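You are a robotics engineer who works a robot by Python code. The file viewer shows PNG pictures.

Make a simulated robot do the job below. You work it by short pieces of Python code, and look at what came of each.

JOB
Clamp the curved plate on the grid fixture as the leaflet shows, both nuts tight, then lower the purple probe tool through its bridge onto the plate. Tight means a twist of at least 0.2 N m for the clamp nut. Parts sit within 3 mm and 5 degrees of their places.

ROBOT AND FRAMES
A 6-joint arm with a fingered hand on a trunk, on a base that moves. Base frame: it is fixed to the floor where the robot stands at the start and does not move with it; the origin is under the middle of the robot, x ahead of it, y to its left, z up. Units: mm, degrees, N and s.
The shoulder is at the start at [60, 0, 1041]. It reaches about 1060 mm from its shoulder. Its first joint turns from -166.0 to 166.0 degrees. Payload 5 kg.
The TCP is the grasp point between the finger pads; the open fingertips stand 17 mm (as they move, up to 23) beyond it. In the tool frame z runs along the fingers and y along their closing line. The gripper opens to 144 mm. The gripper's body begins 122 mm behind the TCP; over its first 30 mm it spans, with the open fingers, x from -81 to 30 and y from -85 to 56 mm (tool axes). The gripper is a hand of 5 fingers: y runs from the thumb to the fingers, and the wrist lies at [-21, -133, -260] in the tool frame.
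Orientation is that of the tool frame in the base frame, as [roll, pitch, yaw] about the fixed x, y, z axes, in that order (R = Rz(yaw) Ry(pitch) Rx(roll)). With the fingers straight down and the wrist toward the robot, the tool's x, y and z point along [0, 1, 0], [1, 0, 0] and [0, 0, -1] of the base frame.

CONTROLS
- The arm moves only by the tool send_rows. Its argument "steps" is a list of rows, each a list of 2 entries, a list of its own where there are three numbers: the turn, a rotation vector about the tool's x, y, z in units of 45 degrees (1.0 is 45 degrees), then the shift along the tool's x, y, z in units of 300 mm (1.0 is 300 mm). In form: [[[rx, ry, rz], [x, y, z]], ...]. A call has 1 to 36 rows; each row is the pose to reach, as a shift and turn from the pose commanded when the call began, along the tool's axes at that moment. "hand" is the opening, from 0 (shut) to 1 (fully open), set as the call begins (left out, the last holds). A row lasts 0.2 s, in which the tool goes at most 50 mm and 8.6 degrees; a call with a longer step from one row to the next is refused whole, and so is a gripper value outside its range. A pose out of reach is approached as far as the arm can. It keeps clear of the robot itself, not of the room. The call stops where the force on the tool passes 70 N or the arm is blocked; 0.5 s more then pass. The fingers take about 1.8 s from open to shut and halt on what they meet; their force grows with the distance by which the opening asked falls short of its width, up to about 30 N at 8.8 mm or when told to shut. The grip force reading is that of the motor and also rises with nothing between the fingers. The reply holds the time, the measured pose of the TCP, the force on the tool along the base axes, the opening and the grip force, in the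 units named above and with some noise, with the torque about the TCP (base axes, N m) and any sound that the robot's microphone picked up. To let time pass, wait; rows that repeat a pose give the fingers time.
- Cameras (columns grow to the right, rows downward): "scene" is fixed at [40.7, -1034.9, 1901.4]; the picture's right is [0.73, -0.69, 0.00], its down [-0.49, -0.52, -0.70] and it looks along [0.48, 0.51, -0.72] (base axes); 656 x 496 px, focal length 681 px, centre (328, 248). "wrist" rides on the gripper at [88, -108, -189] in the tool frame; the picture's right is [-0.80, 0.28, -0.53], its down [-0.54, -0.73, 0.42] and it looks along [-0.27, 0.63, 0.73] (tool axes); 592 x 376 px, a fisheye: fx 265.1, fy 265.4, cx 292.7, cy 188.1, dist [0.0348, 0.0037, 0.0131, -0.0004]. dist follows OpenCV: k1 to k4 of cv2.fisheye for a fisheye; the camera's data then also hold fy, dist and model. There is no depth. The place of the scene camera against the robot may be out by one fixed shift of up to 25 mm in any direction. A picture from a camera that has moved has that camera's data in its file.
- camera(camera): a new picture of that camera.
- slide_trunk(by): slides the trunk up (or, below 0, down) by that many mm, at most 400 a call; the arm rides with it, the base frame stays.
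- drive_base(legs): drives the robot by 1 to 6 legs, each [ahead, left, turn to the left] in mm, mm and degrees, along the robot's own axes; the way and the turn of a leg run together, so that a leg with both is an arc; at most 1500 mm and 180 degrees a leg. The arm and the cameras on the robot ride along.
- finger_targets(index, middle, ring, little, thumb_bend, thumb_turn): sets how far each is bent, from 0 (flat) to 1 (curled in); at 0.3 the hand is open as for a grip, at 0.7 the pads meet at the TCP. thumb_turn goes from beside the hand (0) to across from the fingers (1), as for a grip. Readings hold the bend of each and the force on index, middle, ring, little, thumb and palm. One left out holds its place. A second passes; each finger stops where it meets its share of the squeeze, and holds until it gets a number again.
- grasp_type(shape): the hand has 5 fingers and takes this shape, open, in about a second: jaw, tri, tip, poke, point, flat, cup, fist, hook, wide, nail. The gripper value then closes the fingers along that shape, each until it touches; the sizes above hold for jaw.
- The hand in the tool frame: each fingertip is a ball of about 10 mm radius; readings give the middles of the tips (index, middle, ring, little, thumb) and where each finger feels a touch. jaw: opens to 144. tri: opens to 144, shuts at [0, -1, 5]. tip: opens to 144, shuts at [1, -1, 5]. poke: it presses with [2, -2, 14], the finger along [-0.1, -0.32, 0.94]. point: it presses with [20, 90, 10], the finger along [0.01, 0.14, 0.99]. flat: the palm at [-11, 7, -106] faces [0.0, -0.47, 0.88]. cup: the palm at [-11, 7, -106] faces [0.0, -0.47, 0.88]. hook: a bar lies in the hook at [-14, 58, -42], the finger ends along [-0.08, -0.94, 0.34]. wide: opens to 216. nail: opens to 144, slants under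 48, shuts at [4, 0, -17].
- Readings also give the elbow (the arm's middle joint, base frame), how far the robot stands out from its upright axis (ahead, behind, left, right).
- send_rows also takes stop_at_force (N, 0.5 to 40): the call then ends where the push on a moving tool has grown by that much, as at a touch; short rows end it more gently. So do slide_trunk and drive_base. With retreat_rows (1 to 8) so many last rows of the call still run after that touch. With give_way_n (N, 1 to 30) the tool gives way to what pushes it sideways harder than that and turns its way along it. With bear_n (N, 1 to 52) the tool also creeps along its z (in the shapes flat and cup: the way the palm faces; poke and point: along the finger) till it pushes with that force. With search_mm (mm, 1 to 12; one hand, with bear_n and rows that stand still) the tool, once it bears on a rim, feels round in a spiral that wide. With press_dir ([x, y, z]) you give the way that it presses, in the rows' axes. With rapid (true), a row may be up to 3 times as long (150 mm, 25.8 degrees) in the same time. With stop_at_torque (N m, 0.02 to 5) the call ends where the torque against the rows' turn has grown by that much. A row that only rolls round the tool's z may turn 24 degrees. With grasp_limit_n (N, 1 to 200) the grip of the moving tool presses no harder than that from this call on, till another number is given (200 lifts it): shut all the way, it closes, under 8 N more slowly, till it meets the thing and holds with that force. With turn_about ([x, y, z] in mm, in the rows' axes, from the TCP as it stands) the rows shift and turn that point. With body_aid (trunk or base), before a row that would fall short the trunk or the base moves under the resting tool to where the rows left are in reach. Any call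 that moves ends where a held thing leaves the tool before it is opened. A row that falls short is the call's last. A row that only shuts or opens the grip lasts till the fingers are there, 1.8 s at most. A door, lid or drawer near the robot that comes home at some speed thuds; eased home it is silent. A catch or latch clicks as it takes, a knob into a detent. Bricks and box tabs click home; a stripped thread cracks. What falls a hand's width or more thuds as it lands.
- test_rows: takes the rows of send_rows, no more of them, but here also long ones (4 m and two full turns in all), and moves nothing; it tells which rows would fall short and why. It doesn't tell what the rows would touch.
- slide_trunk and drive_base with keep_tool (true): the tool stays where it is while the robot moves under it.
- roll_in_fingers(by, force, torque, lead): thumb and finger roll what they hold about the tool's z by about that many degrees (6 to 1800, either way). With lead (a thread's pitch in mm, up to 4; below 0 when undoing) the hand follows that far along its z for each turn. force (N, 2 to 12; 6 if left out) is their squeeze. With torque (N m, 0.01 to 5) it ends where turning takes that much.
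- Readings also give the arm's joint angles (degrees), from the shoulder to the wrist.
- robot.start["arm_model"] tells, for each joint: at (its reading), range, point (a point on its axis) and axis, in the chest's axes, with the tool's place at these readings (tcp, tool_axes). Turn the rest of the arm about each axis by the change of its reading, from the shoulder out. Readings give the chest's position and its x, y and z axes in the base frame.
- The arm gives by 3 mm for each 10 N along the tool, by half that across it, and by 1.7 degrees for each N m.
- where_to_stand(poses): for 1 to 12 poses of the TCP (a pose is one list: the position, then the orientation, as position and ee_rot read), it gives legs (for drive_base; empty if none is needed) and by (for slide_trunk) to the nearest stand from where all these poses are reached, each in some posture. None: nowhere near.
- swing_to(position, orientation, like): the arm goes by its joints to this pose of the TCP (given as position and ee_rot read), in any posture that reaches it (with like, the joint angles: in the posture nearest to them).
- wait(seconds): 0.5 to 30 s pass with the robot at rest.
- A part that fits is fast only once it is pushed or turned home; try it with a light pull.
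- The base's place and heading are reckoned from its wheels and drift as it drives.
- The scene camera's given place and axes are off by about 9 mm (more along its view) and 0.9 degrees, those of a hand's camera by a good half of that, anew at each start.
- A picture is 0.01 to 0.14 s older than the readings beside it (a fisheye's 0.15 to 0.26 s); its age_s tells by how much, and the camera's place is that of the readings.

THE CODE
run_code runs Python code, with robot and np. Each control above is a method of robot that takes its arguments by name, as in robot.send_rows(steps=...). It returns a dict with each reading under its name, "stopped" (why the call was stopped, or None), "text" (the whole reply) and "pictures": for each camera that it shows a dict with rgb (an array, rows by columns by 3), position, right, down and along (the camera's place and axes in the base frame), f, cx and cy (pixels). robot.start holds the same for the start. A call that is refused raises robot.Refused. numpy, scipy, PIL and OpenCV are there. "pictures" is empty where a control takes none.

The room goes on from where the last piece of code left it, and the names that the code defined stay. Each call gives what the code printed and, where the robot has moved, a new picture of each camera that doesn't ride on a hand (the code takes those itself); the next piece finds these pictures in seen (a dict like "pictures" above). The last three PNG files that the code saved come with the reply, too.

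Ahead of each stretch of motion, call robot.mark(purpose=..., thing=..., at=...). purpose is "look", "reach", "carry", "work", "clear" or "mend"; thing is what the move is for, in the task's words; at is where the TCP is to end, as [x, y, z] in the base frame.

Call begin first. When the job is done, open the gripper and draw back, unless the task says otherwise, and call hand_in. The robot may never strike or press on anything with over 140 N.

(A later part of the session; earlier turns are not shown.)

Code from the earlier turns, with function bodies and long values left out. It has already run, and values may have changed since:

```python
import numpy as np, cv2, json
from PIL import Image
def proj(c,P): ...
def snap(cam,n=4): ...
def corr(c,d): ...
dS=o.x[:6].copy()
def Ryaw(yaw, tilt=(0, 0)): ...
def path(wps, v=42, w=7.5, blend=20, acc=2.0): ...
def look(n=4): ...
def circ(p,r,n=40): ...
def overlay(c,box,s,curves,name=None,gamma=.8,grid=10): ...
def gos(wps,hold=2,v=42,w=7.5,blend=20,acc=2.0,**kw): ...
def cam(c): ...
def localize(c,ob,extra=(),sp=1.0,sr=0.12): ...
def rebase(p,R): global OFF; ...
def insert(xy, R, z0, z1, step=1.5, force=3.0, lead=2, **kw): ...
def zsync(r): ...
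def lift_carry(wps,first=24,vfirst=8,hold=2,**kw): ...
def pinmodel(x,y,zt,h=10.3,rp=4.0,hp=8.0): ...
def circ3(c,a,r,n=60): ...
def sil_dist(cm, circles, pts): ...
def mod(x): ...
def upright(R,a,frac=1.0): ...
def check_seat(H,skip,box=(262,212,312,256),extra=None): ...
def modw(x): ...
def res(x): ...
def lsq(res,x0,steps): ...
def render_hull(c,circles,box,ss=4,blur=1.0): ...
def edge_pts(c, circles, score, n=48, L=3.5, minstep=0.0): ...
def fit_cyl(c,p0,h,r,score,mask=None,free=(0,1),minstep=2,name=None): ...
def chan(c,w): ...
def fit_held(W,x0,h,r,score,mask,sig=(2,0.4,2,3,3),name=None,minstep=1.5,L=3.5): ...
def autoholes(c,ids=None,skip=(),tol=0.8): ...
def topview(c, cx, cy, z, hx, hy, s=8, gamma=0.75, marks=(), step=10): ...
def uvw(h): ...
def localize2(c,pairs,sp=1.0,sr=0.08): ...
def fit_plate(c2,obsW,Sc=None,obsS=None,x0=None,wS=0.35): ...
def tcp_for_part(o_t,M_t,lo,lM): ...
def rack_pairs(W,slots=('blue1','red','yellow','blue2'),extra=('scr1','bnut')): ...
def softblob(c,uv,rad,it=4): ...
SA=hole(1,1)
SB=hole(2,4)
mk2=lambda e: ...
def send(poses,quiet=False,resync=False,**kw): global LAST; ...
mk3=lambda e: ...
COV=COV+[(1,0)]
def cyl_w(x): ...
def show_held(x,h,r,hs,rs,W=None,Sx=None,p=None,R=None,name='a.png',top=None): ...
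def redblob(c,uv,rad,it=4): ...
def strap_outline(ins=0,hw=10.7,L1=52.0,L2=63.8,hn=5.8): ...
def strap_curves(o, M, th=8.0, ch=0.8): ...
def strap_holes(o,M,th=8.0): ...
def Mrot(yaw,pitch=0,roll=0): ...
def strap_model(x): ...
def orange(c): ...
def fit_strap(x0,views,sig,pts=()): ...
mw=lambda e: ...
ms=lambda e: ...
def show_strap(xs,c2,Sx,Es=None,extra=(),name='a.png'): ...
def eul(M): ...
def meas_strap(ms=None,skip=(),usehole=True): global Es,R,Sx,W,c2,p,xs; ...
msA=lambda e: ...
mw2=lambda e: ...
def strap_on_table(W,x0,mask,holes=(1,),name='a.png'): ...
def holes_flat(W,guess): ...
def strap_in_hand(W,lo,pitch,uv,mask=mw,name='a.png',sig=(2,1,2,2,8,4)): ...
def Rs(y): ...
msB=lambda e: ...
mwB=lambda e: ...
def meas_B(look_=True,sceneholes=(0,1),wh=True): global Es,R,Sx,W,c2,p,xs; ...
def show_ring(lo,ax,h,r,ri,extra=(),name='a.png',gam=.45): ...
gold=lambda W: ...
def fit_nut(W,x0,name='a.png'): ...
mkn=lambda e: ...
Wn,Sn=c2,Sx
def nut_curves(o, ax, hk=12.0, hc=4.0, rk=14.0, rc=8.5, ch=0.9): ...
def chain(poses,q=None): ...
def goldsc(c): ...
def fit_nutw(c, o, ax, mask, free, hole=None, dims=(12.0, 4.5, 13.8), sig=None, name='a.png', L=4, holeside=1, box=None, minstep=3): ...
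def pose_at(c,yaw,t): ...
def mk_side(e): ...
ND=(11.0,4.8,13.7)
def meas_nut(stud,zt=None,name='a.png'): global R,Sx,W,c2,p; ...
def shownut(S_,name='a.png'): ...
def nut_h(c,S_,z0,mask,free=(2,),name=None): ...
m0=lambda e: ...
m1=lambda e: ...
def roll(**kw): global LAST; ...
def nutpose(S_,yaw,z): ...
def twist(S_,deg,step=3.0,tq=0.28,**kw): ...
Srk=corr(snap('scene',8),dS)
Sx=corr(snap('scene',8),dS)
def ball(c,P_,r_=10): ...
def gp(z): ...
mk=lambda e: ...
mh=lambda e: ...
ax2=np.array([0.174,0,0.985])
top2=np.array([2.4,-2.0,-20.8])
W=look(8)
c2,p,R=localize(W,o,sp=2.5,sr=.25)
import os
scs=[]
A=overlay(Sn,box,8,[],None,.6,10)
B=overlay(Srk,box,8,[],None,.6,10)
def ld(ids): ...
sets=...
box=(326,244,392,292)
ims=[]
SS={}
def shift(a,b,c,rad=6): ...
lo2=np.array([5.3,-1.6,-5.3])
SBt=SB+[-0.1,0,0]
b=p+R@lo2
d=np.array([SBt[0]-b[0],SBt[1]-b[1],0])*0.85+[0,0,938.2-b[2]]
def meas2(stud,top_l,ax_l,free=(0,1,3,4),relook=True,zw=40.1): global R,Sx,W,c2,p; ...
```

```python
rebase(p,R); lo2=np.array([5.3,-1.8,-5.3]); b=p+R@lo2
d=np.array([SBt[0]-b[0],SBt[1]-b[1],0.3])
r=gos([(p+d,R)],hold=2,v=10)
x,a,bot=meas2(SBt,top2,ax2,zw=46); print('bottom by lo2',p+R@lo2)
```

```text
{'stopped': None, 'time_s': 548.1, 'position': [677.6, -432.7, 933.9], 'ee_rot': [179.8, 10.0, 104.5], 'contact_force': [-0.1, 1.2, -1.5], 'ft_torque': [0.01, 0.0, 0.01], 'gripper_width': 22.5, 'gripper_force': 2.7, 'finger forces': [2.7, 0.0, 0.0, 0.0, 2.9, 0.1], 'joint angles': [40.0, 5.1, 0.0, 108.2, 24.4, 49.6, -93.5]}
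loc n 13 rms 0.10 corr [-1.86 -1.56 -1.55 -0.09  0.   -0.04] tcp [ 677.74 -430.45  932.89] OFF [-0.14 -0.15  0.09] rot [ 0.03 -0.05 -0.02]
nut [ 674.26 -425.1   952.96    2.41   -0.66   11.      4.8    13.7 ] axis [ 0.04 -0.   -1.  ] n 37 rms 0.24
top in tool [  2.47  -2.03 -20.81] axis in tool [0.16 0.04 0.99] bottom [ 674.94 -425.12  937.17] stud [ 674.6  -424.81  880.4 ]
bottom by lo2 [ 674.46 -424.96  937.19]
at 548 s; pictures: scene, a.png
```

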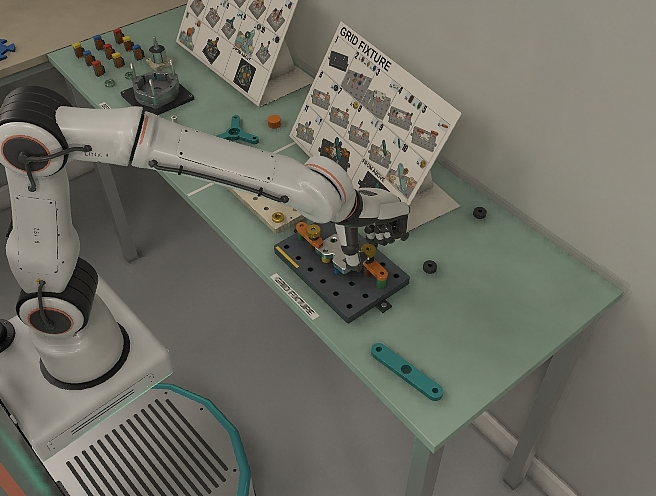

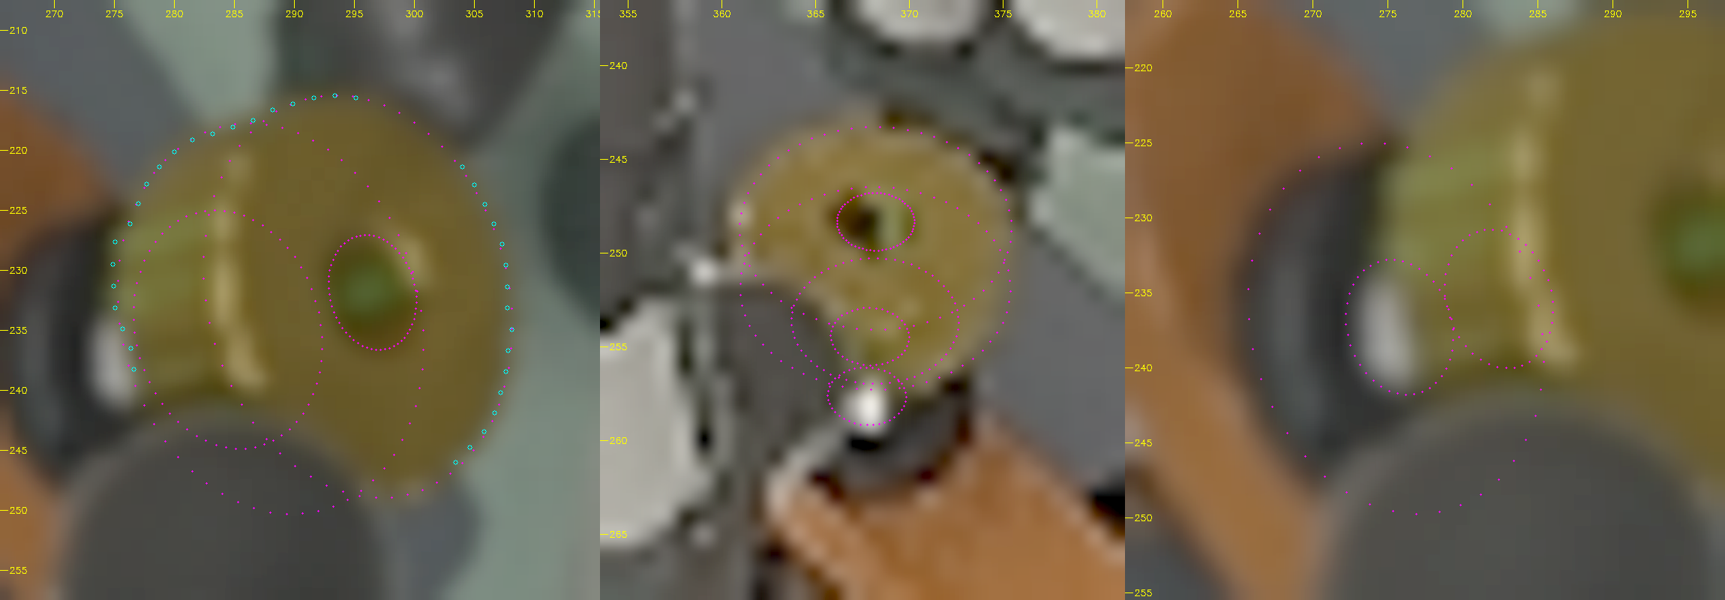

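```python
rebase(p,R)
r=insert(p[:2]+[0.1,0.1],R,p[2]-1,p[2]-12,step=1.0,force=2.2,lead=1); print(r['text'])
x,a,bot=meas2(SBt,top2,ax2,zw=46); print('bottom by lo2',p+R@lo2)
```

```text
{'stopped': "stopped in row 12: the force on the tool changed by as much as was asked; the commanded pose now lies on the row's line, as far along as the tool got", 'time_s': 551.0, 'position': [678.2, -433.2, 924.1], 'ee_rot': [179.8, 10.0, 104.5], 'contact_force': [0.6, 0.2, 0.8], 'ft_torque': [0.0, 0.01, 0.01], 'gripper_width': 22.6, 'gripper_force': 3.6, 'finger forces': [2.2, 0.0, 0.0, 0.1, 2.3, 0.1], 'joint angles': [40.0, 5.6, 0.0, 109.0, 25.5, 48.5, -94.3]}
tips [3.5, 21.3, -15.5] [3.5, -23.6, -18.2] [[3.8, 13.1, -15.2], None, None, None, [2.5, -15.2, -18.3]]
time_s: 551.0
position: [678.2, -433.2, 924.1]
ee_rot: [179.8, 10.0, 104.5]
contact_force: [0.6, 0.2, 0.8]
ft_torque: [0.0, 0.01, 0.01]
gripper_width: 22.6
gripper_force: 3.6
shape: nail
bend: [0.72, 0.97, 0.99, 1.0, 0.48, 1.0]
finger forces: [2.2, 0.0, 0.0, 0.1, 2.3, 0.1]
fingertips: [[3.5, 21.3, -15.5], [-11.4, -4.2, -76.4], [-37.3, -8.8, -86.7], [-52.4, -9.8, -95.3], [3.5, -23.6, -18.2]]
touch: [[3.8, 13.1, -15.2], -, -, -, [2.5, -15.2, -18.3]]
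joint angles: [40.0, 5.6, 0.0, 109.0, 25.5, 48.5, -94.3]
elbow: [241.8, -195.5, 1320.9]
joints allow a turn about the tool's z of: [20.0, -80.0]
trunk travel left (down, up): [-380.0, 210.0]
robot x, y, heading: [129.6, -146.7, -0.1]
stands out: [627.0, 319.0, 319.0, 360.0]
chest position: [127.0, -147.0, 970.9]
chest axes: [[1.0, 0.0005, -0.0006], [-0.0005, 1.0, 0.0004], [0.0006, -0.0004, 1.0]]
stopped in row 12: the force on the tool changed by as much as was asked; the commanded pose now lies on the row's line, as far along as the tool got
loc n 12 rms 0.10 corr [-0.87 -1.85 -1.   -0.09 -0.09  0.09] tcp [ 677.81 -430.44  923.94] OFF [-0.03 -0.08  0.08] rot [-0.04  0.06  0.  ]
nut [ 675.18 -425.74  944.01    0.62   -3.22   11.      4.8    13.7 ] axis [ 0.03  0.05 -1.  ] n 37 rms 0.19
top in tool [  1.65  -1.36 -20.67] axis in tool [0.22 0.04 0.98] bottom [ 675.6  -424.92  928.24] stud [ 674.6  -424.81  880.4 ]
bottom by lo2 [ 674.53 -424.95  928.24]
at 551 s; pictures: scene, a.png
```

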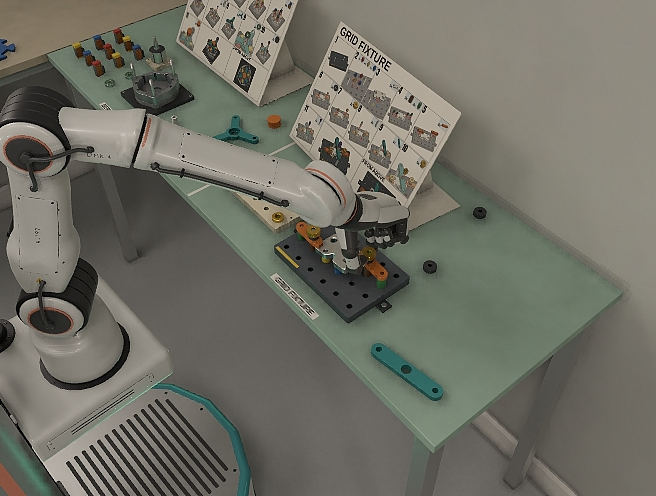

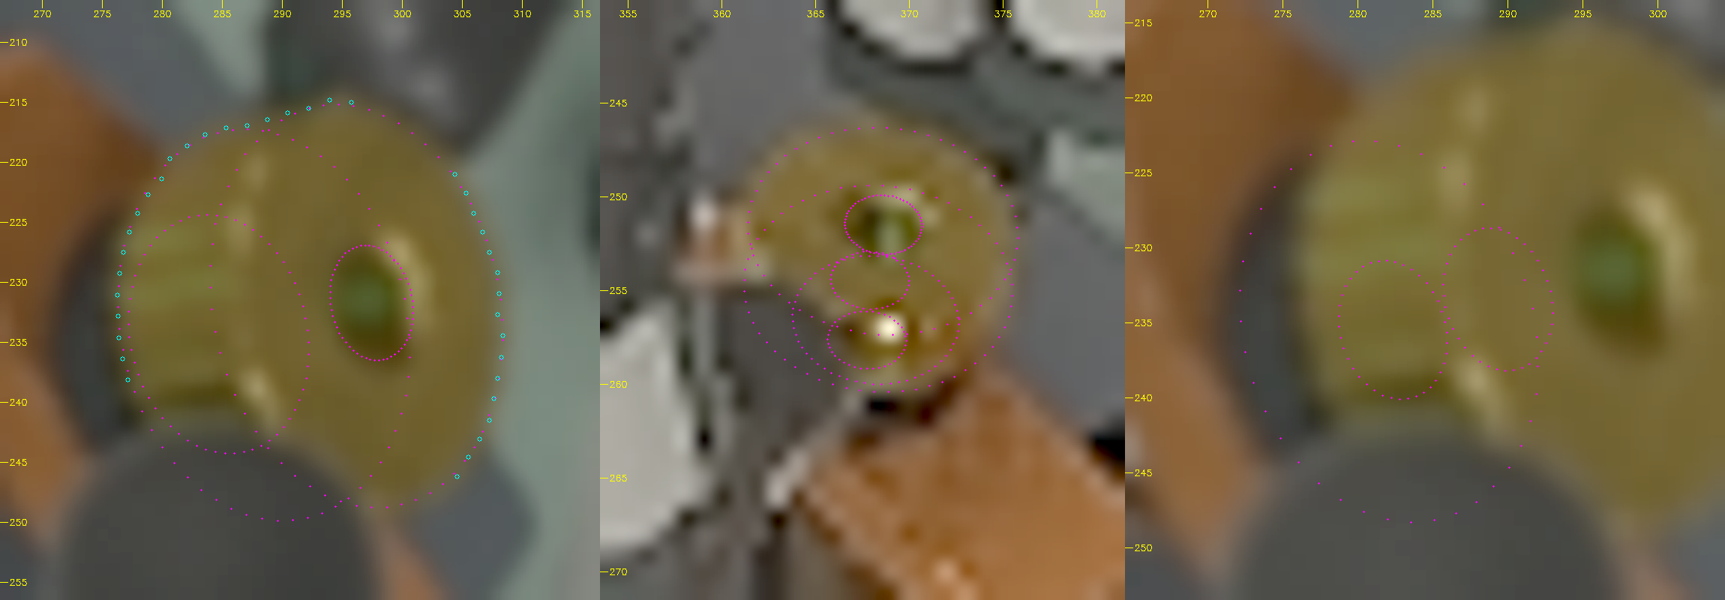

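```python
rebase(p,R)
tA=nutpose(SA,135,915.6); hA=nutpose(SA,135,938)
print(chain([hA,tA,nutpose(SA,105,915.6),nutpose(SA,165,915.6)]))
robot.mark(purpose='clear',thing='second clamp nut',at=[float(p[0]),float(p[1]),955.])
r=send([(p,R)]*3,hand=0.29)
robot.mark(purpose='mend',thing='first clamp nut',at=[float(v) for v in tA[0]])
r=gos([(p+[0,0,34],R),nutpose(SA,135,958),nutpose(SA,135,936)],hold=2,v=30,blend=18)
W=look(8); o=autoholes(W,skip=COV); c2,p,R=localize(W,o,sp=2,sr=.25)
print('nut in tool',R.T@(np.array([SA[0],SA[1],937.1])-p))
Image.fromarray(W['rgb']).resize((1184,752),Image.LANCZOS).save('w.png')
def plate_state(name='s.png'):
    global Sx
    Sx=corr(snap('scene',8),dS); print('pocket',shift(SS['390'],Sx,(347,263),5),'corner',shift(SS['390'],Sx,(343,272),4),'heelB',shift(SS['390'],Sx,(381,273),3))
    box=(292,212,396,296); Image.fromarray(np.hstack([overlay(SS['390'],box,8,[],None,.6,10),overlay(Sx,box,8,[],None,.6,10)])).save(name)
plate_state()
```

```text
[(array([  35.,    5.,  107.,   18.,   78., -119.]), np.float64(0.0)), (array([  35.,    6.,  109.,   20.,   76., -120.]), np.float64(0.0)), (array([ 33.,  -4., 121.,  27.,  51., -86.]), np.float64(0.0)), (array([  33.,   17.,   96.,    5.,   99., -148.]), np.float64(0.0))]
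{'stopped': None, 'time_s': 552.7, 'position': [678.2, -433.2, 924.1], 'ee_rot': [179.8, 10.0, 104.5], 'contact_force': [-0.4, -0.5, -0.2], 'ft_torque': [0.01, 0.02, 0.03], 'gripper_width': 41.3, 'gripper_force': 0.0, 'finger forces': [0.0, 0.1, 0.0, 0.0, 0.0, 0.0], 'joint angles': [40.0, 5.6, 0.0, 109.0, 25.5, 48.4, -94.3]}
{'stopped': None, 'time_s': 555.0, 'position': [648.7, -305.4, 935.3], 'ee_rot': [179.9, -0.3, 135.2], 'contact_force': [-0.6, 0.0, -0.4], 'ft_torque': [-0.04, -0.01, 0.0], 'gripper_width': 41.3, 'gripper_force': 0.1, 'finger forces': [0.0, 0.1, 0.0, 0.0, 0.0, 0.1], 'joint angles': [35.3, 5.8, 0.0, 107.1, 18.2, 78.7, -119.1]}
loc n 7 rms 0.10 corr [-0.64 -1.78  1.35 -0.01  0.03  0.02] tcp [ 648.48 -302.4   935.03] OFF [ 1.47  0.71 -0.97] rot [-0.08  0.28 -0.19]
nut in tool [ 3.86 -3.73 -2.05]
pocket (-0.3, -3.0, 0.86) corner (-0.5, -3.3, 0.85) heelB (0.1, -0.2, 0.9)
at 555 s; pictures: scene, w.png, s.png
```

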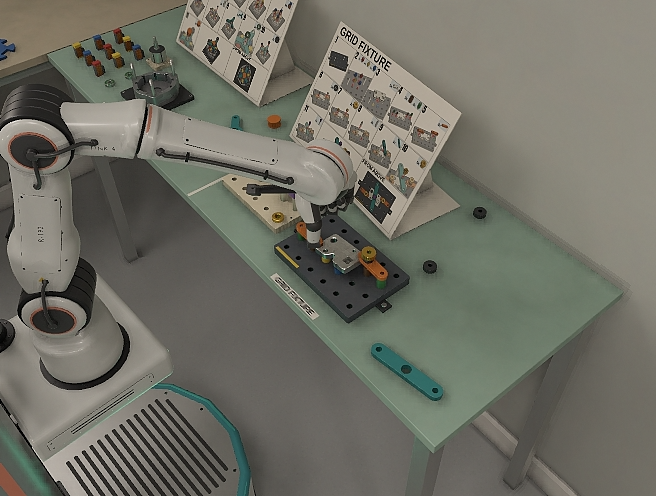

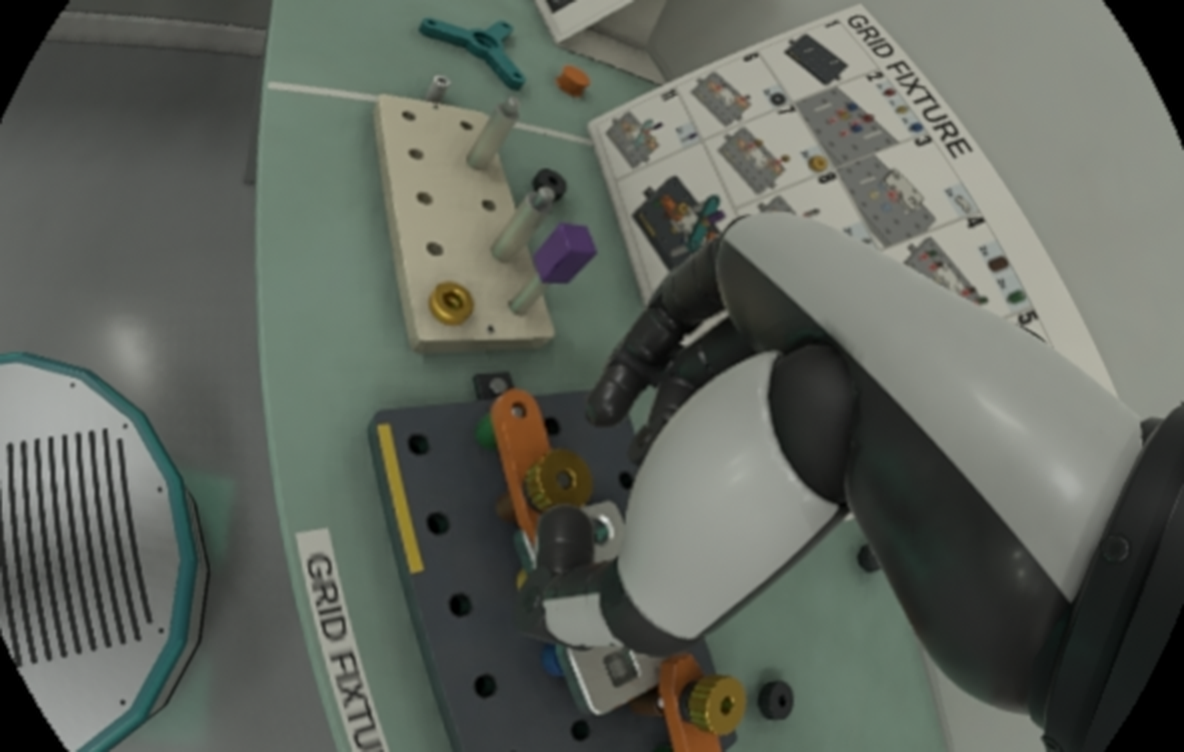

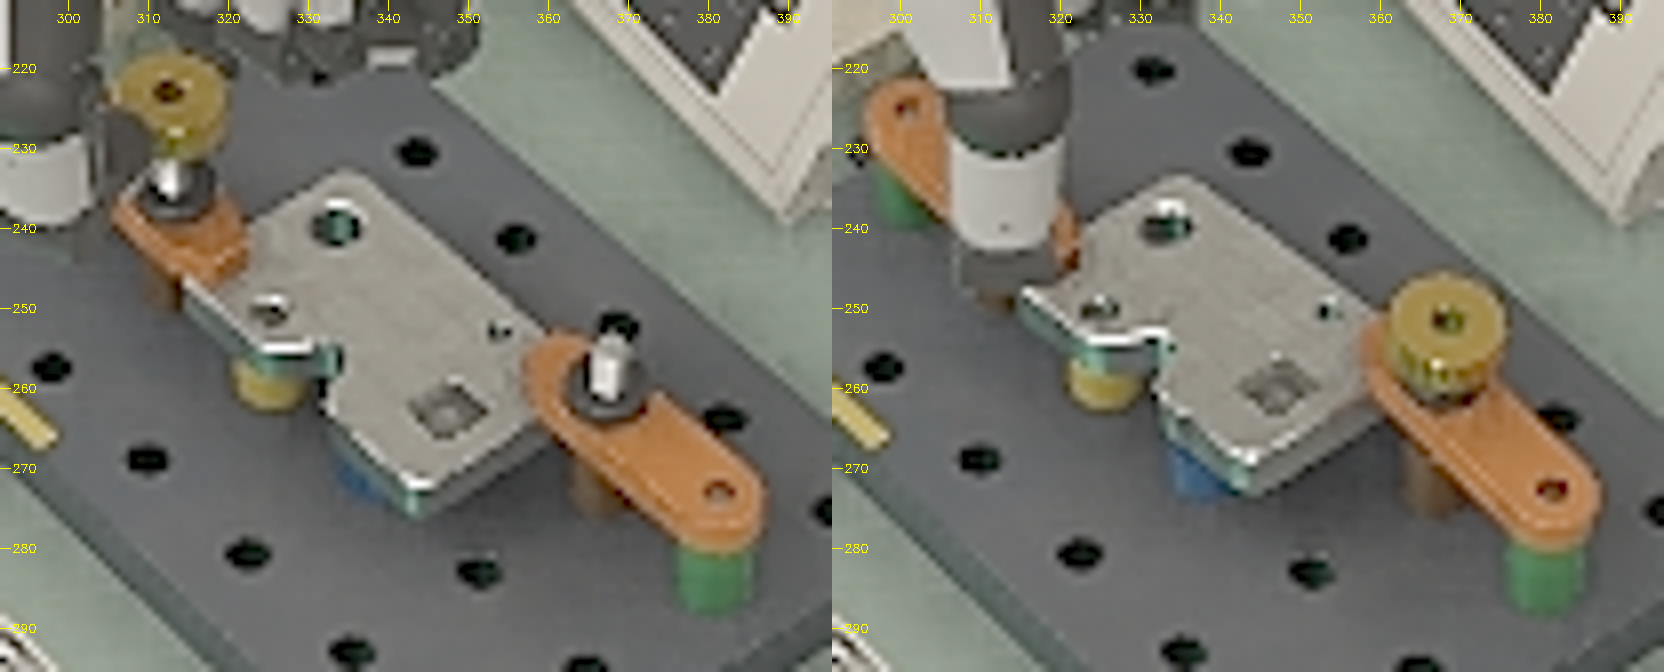

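```python
rebase(p,R); tA=nutpose(SA,135,915.6)
r=gos([(tA[0]+[0,0,10],tA[1]),tA],hold=2,v=10,blend=5)
W=look(8); o=autoholes(W,skip=COV); c2,p,R=localize(W,o,sp=2,sr=.25)
nl=R.T@(np.array([SA[0],SA[1],937.1])-p); print('nut in tool',nl)
if abs(nl[0]-3.3)<1.6 and abs(nl[1]+2.2)<2.2:
    r=roll(by=-300,force=8,torque=0.5,lead=-1.4)
    plate_state()
    W=look(8); o=autoholes(W,skip=COV); c2,p,R=localize(W,o,sp=2,sr=.25)
    print('nut in tool',R.T@(np.array([SA[0],SA[1],938])-p))
    Image.fromarray(W['rgb']).resize((1184,752),Image.LANCZOS).save('w.png')
```

```text
{'stopped': None, 'time_s': 556.3, 'position': [645.9, -307.3, 916.6], 'ee_rot': [179.9, 0.0, 135.1], 'contact_force': [0.6, 0.5, 0.1], 'ft_torque': [0.01, 0.06, 0.0], 'gripper_width': 41.3, 'gripper_force': 0.0, 'finger forces': [0.0, 0.1, 0.1, 0.0, 0.1, 0.1], 'joint angles': [35.5, 6.4, 0.0, 109.0, 20.0, 75.9, -120.4]}
loc n 5 rms 0.03 corr [-0.78 -2.63  0.33  0.12 -0.02  0.15] tcp [ 646.85 -302.83  916.38] OFF [-0.16  0.28  0.78] rot [-0.24  0.01 -0.14]
nut in tool [  3.    -2.19 -20.73]
time_s: 635.1
position: [641.7, -309.3, 918.8]
ee_rot: [179.7, 1.9, 134.5]
contact_force: [-0.9, -0.2, 0.2]
mean force: [-0.35, 0.25, 0.26]
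ft_torque: [-0.01, 0.0, -0.01]
gripper_width: 49.8
gripper_force: 0.1
shape: nail
bend: [0.64, 0.93, 0.95, 0.96, 0.47, 1.0]
finger forces: [0.1, 0.1, 0.0, 0.1, 0.1, 0.0]
fingertips: [[1.7, 35.6, -14.5], [-12.0, -6.3, -67.5], [-35.0, -9.6, -79.4], [-52.3, -12.3, -88.0], [2.5, -36.2, -14.7]]
joint angles: [35.9, 4.2, 0.0, 111.2, 21.1, 74.1, -120.9]
elbow: [242.1, -186.1, 1321.3]
trunk travel left (down, up): [-380.0, 210.0]
robot x, y, heading: [129.6, -146.6, -0.1]
stands out: [596.0, 319.0, 319.0, 328.0]
chest position: [126.9, -146.8, 971.0]
chest axes: [[1.0, 0.0005, -0.0006], [-0.0005, 1.0, 0.0002], [0.0006, -0.0002, 1.0]]
fingers rolled: -300.0
strokes: 7
pocket (-0.3, -2.0, 0.88) corner (0.4, -2.3, 0.72) heelB (0.1, 0.1, 0.96)
loc n 5 rms 0.02 corr [-1.67 -2.58  1.37  0.16 -0.07  0.11] tcp [ 642.   -304.31  919.22] OFF [0.3  4.99 0.42] rot [-0.13  0.09 -0.05]
nut in tool [  0.03   2.33 -18.78]
at 635 s; pictures: scene, s.png, w.png
```

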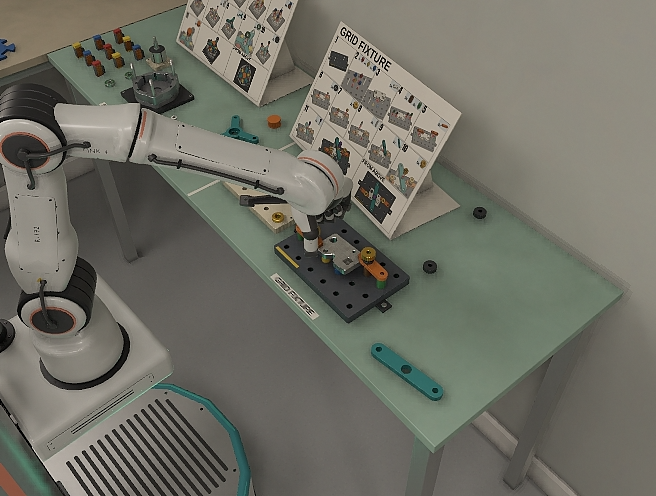

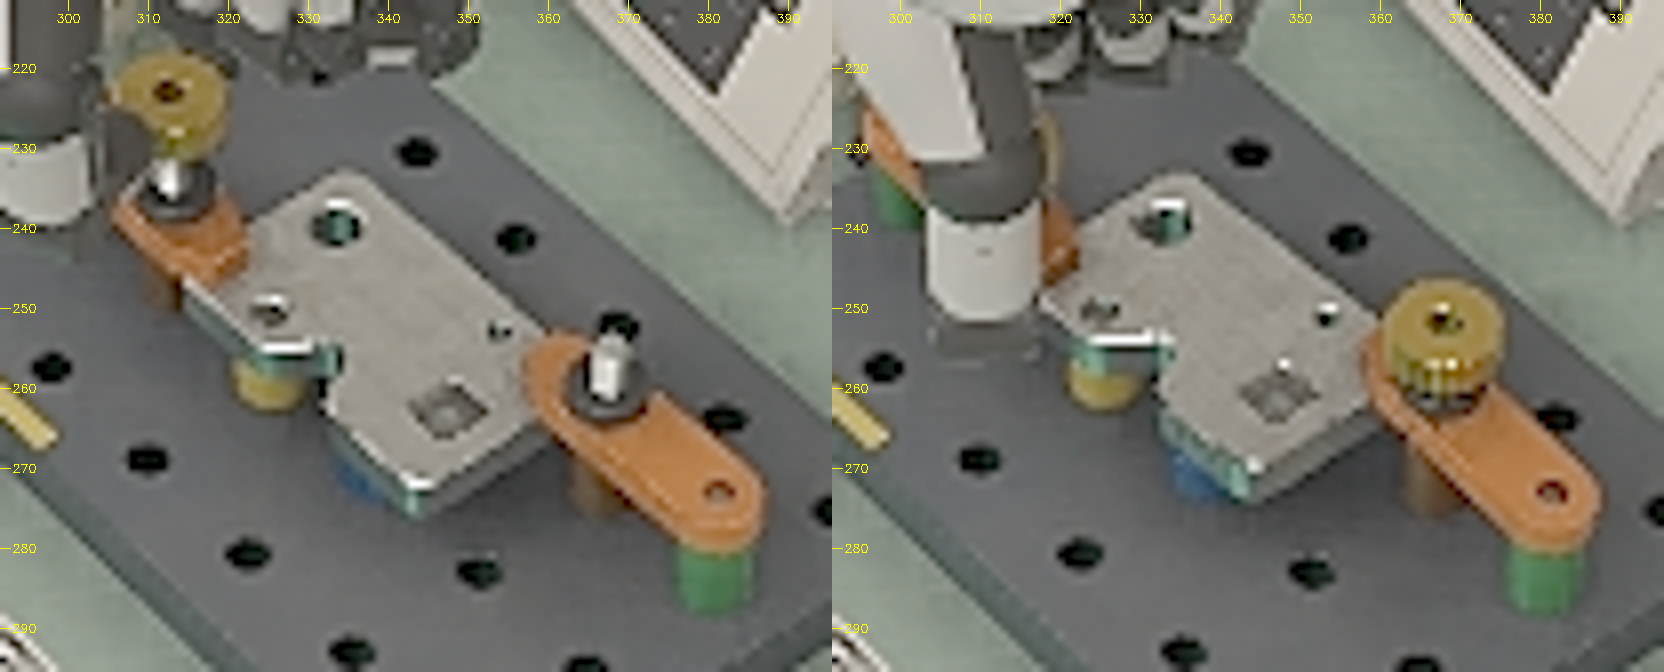

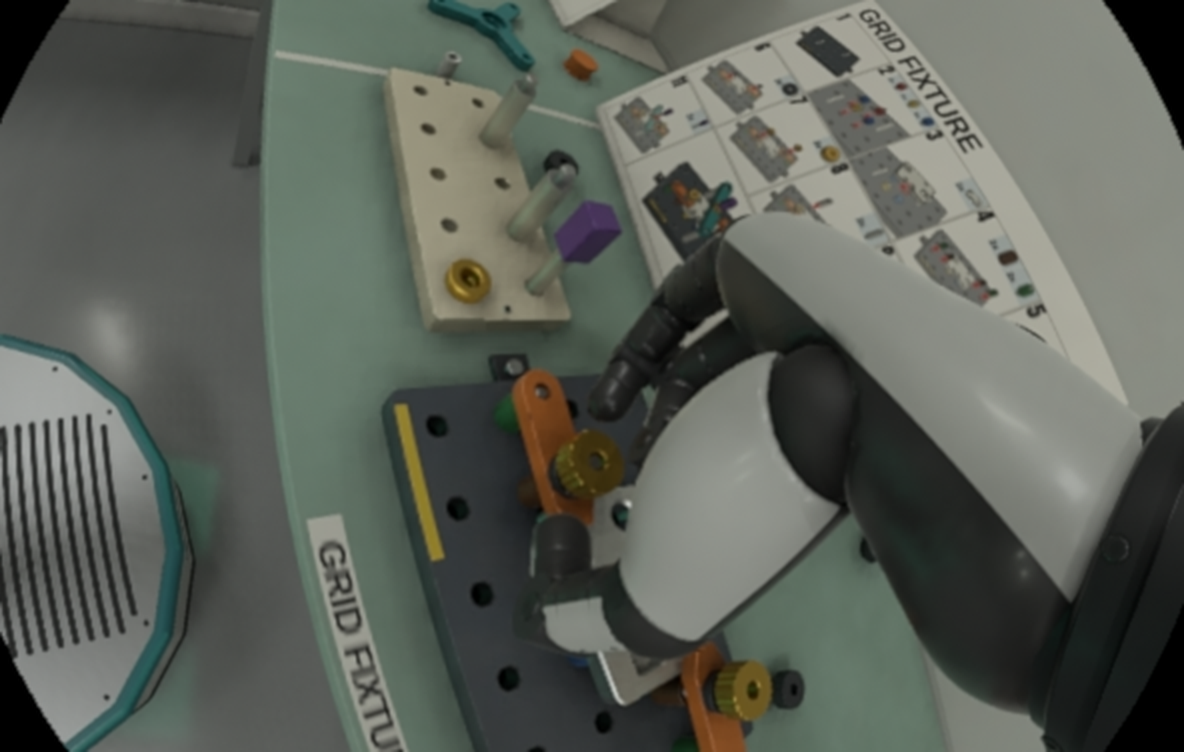

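```python
m2=lambda e:not(e[0]<288 and e[1]<227) and e[0]<309
xb,ib=nut_h(c2,SA,938,m2)
rebase(p,R); tA=nutpose(SA,135,917.0)
r=gos([tA],hold=2,v=10,hand=0.25)
W=look(8); o=autoholes(W,skip=COV); c2,p,R=localize(W,o,sp=2,sr=.25)
nl=R.T@(np.array([SA[0],SA[1],938.3])-p); print('nut in tool',nl)
xb,ib=nut_h(c2,SA,938,m1); Image.fromarray(ib).save('a.png')
```

```text
nut [ 643.12 -302.33  937.33    0.      0.     11.      4.8    13.7 ] axis [ 0.  0. -1.] n 39 rms 0.25
{'stopped': None, 'time_s': 636.5, 'position': [647.1, -306.9, 917.0], 'ee_rot': [-179.7, 0.3, 134.8], 'contact_force': [-0.7, -0.6, -0.2], 'ft_torque': [0.02, 0.0, -0.03], 'gripper_width': 34.5, 'gripper_force': 0.0, 'finger forces': [0.1, 0.1, 0.0, 0.0, 0.0, 0.0], 'joint angles': [35.3, 6.1, 0.0, 109.1, 19.7, 75.5, -119.6]}
loc n 6 rms 0.12 corr [-1.01 -3.87  2.04 -0.08 -0.32  0.05] tcp [ 647.55 -303.45  916.55] OFF [ 0.54 -0.34 -0.45] rot [ 0.53 -0.05  0.07]
nut in tool [  3.9   -2.55 -21.73]
nut [ 643.12 -302.33  937.44    0.      0.     11.      4.8    13.7 ] axis [ 0.  0. -1.] n 34 rms 0.22
at 637 s; pictures: scene, a.png
```

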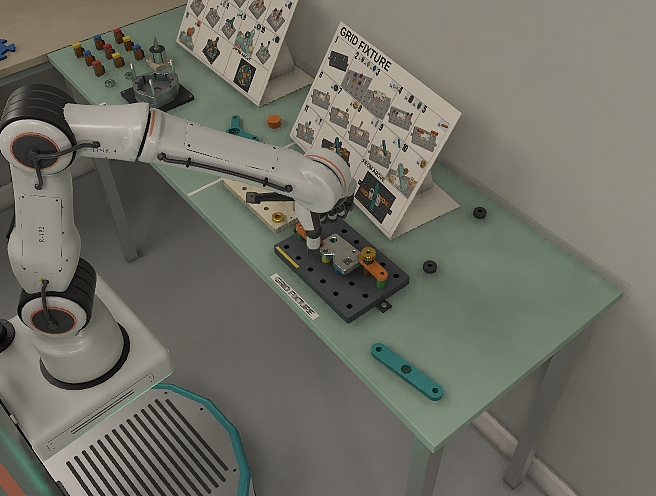

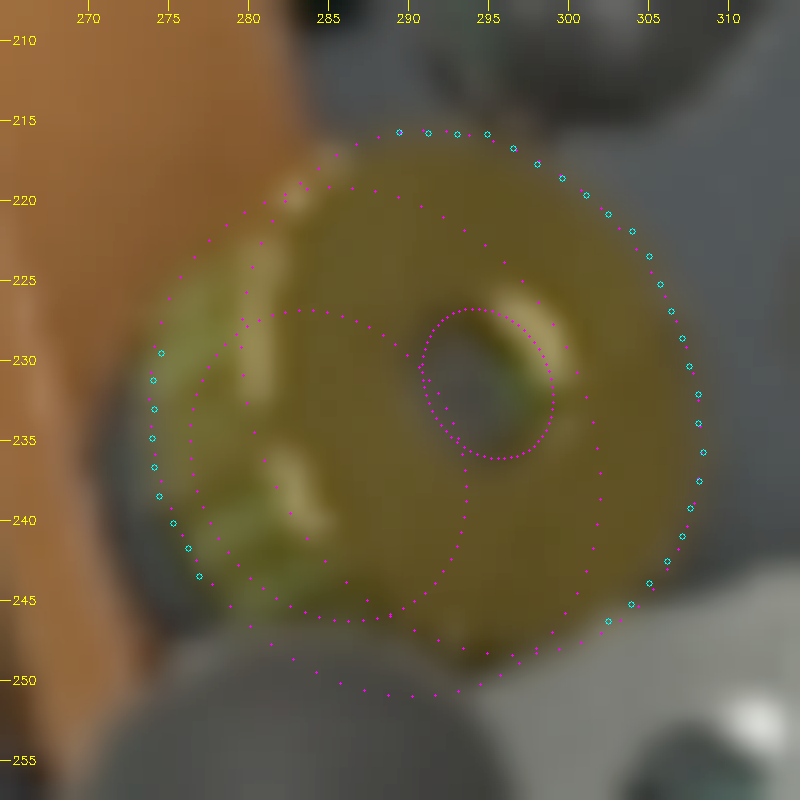

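```python
r=roll(by=-300,force=9,lead=-1.4)
plate_state()
W=look(8); o=autoholes(W,skip=COV); c2,p,R=localize(W,o,sp=2,sr=.25)
print('nut in tool',R.T@(np.array([SA[0],SA[1],938])-p))
xb,ib=nut_h(c2,SA,938,m1); Image.fromarray(ib).save('a.png')
```

```text
time_s: 694.3
position: [643.7, -303.6, 919.2]
ee_rot: [179.5, 2.2, 134.8]
contact_force: [-1.1, -0.6, -0.3]
mean force: [0.1, -0.09, -0.04]
ft_torque: [0.01, 0.01, -0.01]
gripper_width: 30.3
gripper_force: 0.0
shape: nail
bend: [0.71, 0.93, 0.95, 0.97, 0.48, 1.0]
finger forces: [0.0, 0.1, 0.1, 0.1, 0.0, 0.0]
fingertips: [[2.7, 26.6, -15.8], [-11.7, -4.6, -66.9], [-34.9, -10.6, -77.8], [-52.5, -11.0, -88.7], [3.6, -27.3, -17.5]]
joint angles: [35.4, 4.1, 0.0, 111.4, 21.6, 73.6, -120.9]
elbow: [240.6, -182.9, 1321.8]
trunk travel left (down, up): [-380.0, 210.0]
robot x, y, heading: [129.6, -146.6, -0.1]
stands out: [598.0, 319.0, 319.0, 324.0]
chest position: [127.0, -146.8, 971.0]
chest axes: [[1.0, 0.0005, -0.0006], [-0.0005, 1.0, 0.0002], [0.0006, -0.0002, 1.0]]
fingers rolled: -300.0
strokes: 6
pocket (0.2, -0.1, 0.9) corner (0.2, 0.0, 0.95) heelB (0.2, 0.3, 0.93)
loc n 5 rms 0.05 corr [-1.79 -1.91  0.08 -0.03 -0.01  0.18] tcp [ 644.8  -300.14  919.17] OFF [ 1.1   3.46 -0.03] rot [0.   0.11 0.01]
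nut in tool [ -1.06  -2.58 -18.83]
nut [ 643.12 -302.33  938.45    0.      0.     11.      4.8    13.7 ] axis [ 0.  0. -1.] n 36 rms 0.40
at 694 s; pictures: scene, s.png, a.png
```

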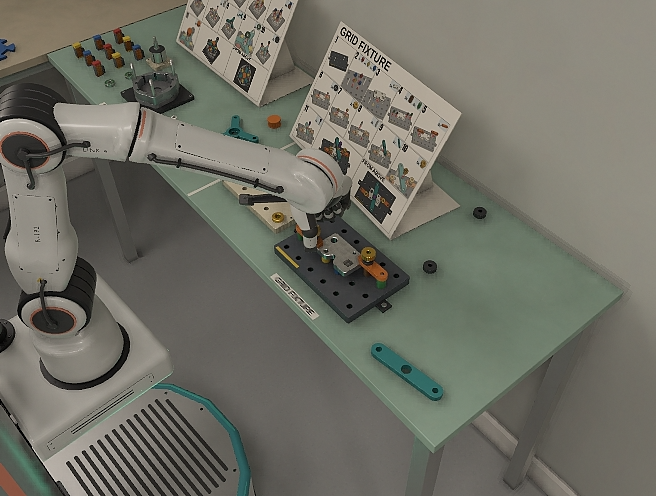

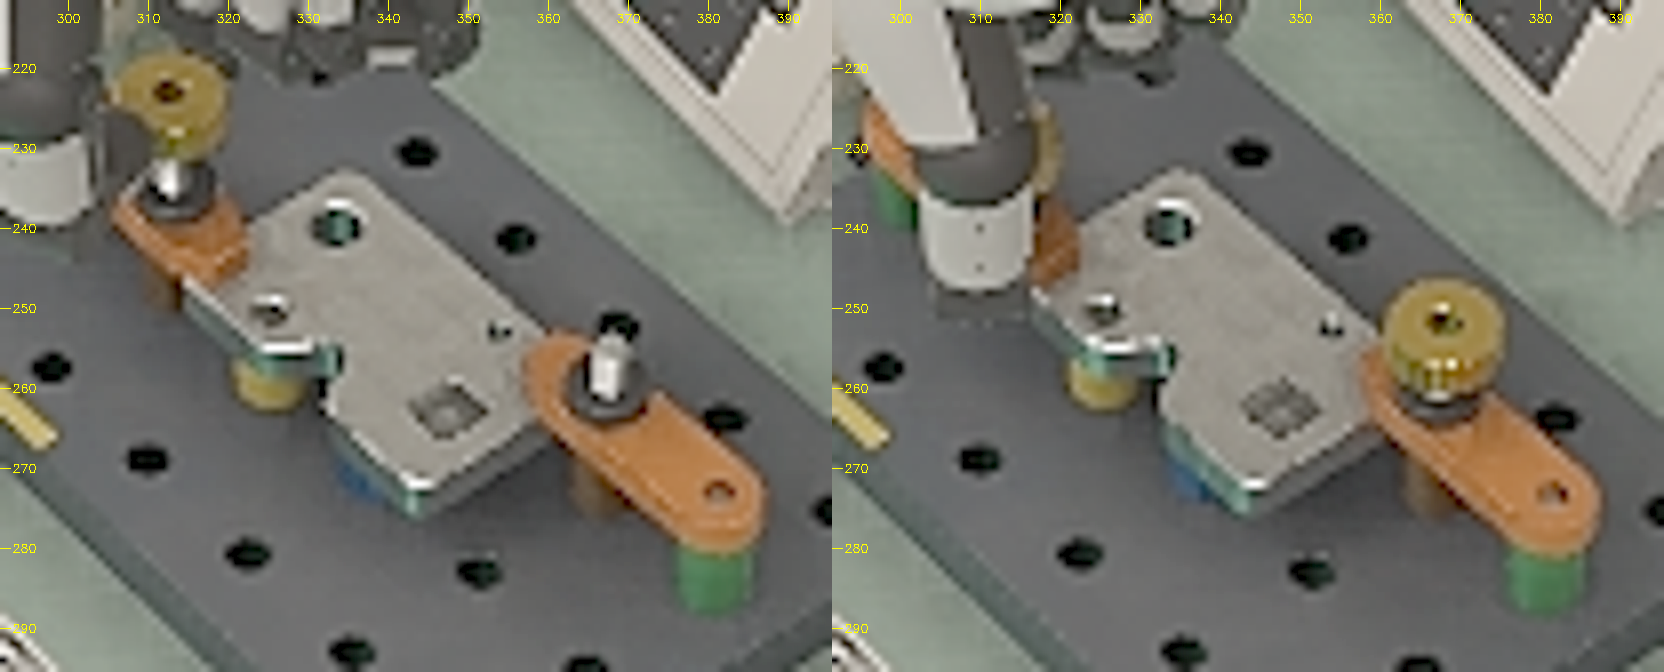

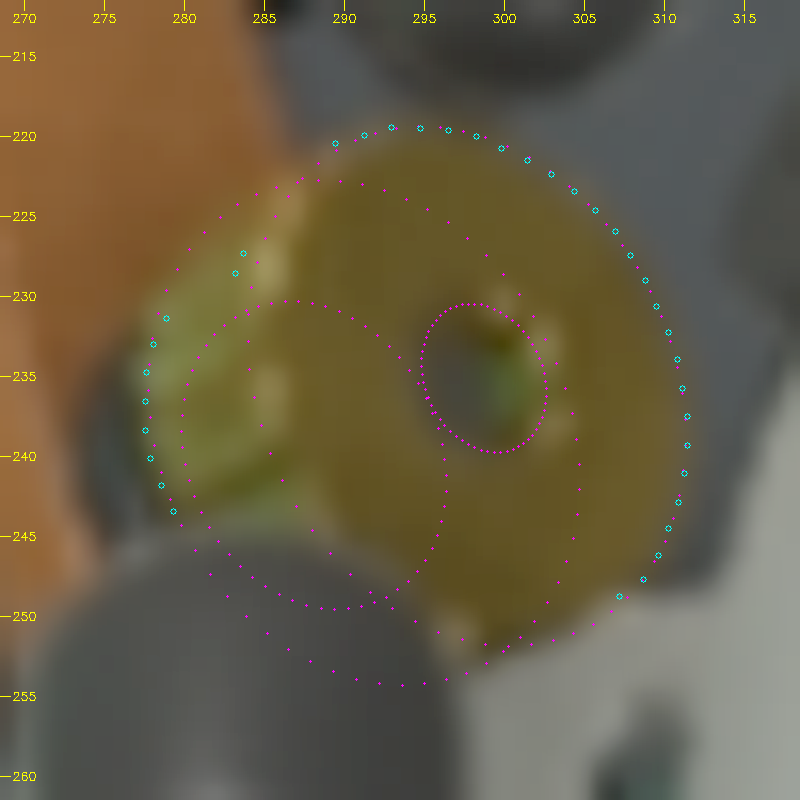

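```python
rebase(p,R)
robot.mark(purpose='reach',thing='second clamp nut',at=[float(v) for v in nutpose(SBt,128,921.5)[0]])
print(chain([nutpose(SBt,128,940),nutpose(SBt,145,916),nutpose(SBt,95,916)]))
ps=[(p,R)]+path([(p+[0,0,34],Ryaw(134)),nutpose(SBt,128,957),nutpose(SBt,128,938)],v=30,blend=18); ps+=[ps[-1]]*2
r=send(ps,hand=0.29)
W=look(8); o=autoholes(W,skip=COV); c2,p,R=localize(W,o,sp=2,sr=.25)
print('nut in tool',R.T@(np.array([SBt[0],SBt[1],943])-p))
mB=lambda e:not(e[0]<285 and e[1]<230) and not(272<e[0]<300 and e[1]>247)
xb,ib=nut_h(c2,SBt,943,mB); xb,ib=nut_h(c2,SBt,943,mB,(2,3,4)); Image.fromarray(ib).save('a.png')
Image.fromarray(W['rgb']).resize((1184,752),Image.LANCZOS).save('w.png'); plate_state()
```

```text
[(array([  44.,   19.,   90.,   15.,   83., -119.]), np.float64(0.0)), (array([  43.,   26.,   83.,    8.,   95., -136.]), np.float64(0.0)), (array([ 41.,   8., 107.,  25.,  52., -83.]), np.float64(0.0))]
{'stopped': None, 'time_s': 701.7, 'position': [679.3, -428.9, 938.7], 'ee_rot': [180.0, 0.1, 128.0], 'contact_force': [-0.6, -0.6, -0.7], 'ft_torque': [0.0, -0.01, -0.04], 'gripper_width': 37.0, 'gripper_force': 0.0, 'finger forces': [0.1, 0.0, 0.1, 0.0, 0.1, 0.0], 'joint angles': [43.8, 18.6, 0.0, 89.9, 15.3, 83.2, -119.2]}
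loc n 12 rms 0.09 corr [-1.81 -3.5  -0.22  0.03 -0.11  0.13] tcp [ 679.24 -426.57  938.95] OFF [ 0.88 -0.51  0.95] rot [-0.01 -0.13 -0.  ]
nut in tool [ 4.23 -2.58 -4.06]
nut [ 674.6  -424.81  942.83    0.      0.     11.      4.8    13.7 ] axis [ 0.  0. -1.] n 29 rms 0.25
nut [ 674.6  -424.81  942.64    1.01   -0.94   11.      4.8    13.7 ] axis [ 0.02  0.01 -1.  ] n 30 rms 0.23
pocket (0.2, -0.1, 0.9) corner (0.2, 0.0, 0.92) heelB (0.2, 0.2, 0.89)
at 702 s; pictures: scene, a.png, w.png, s.png
```

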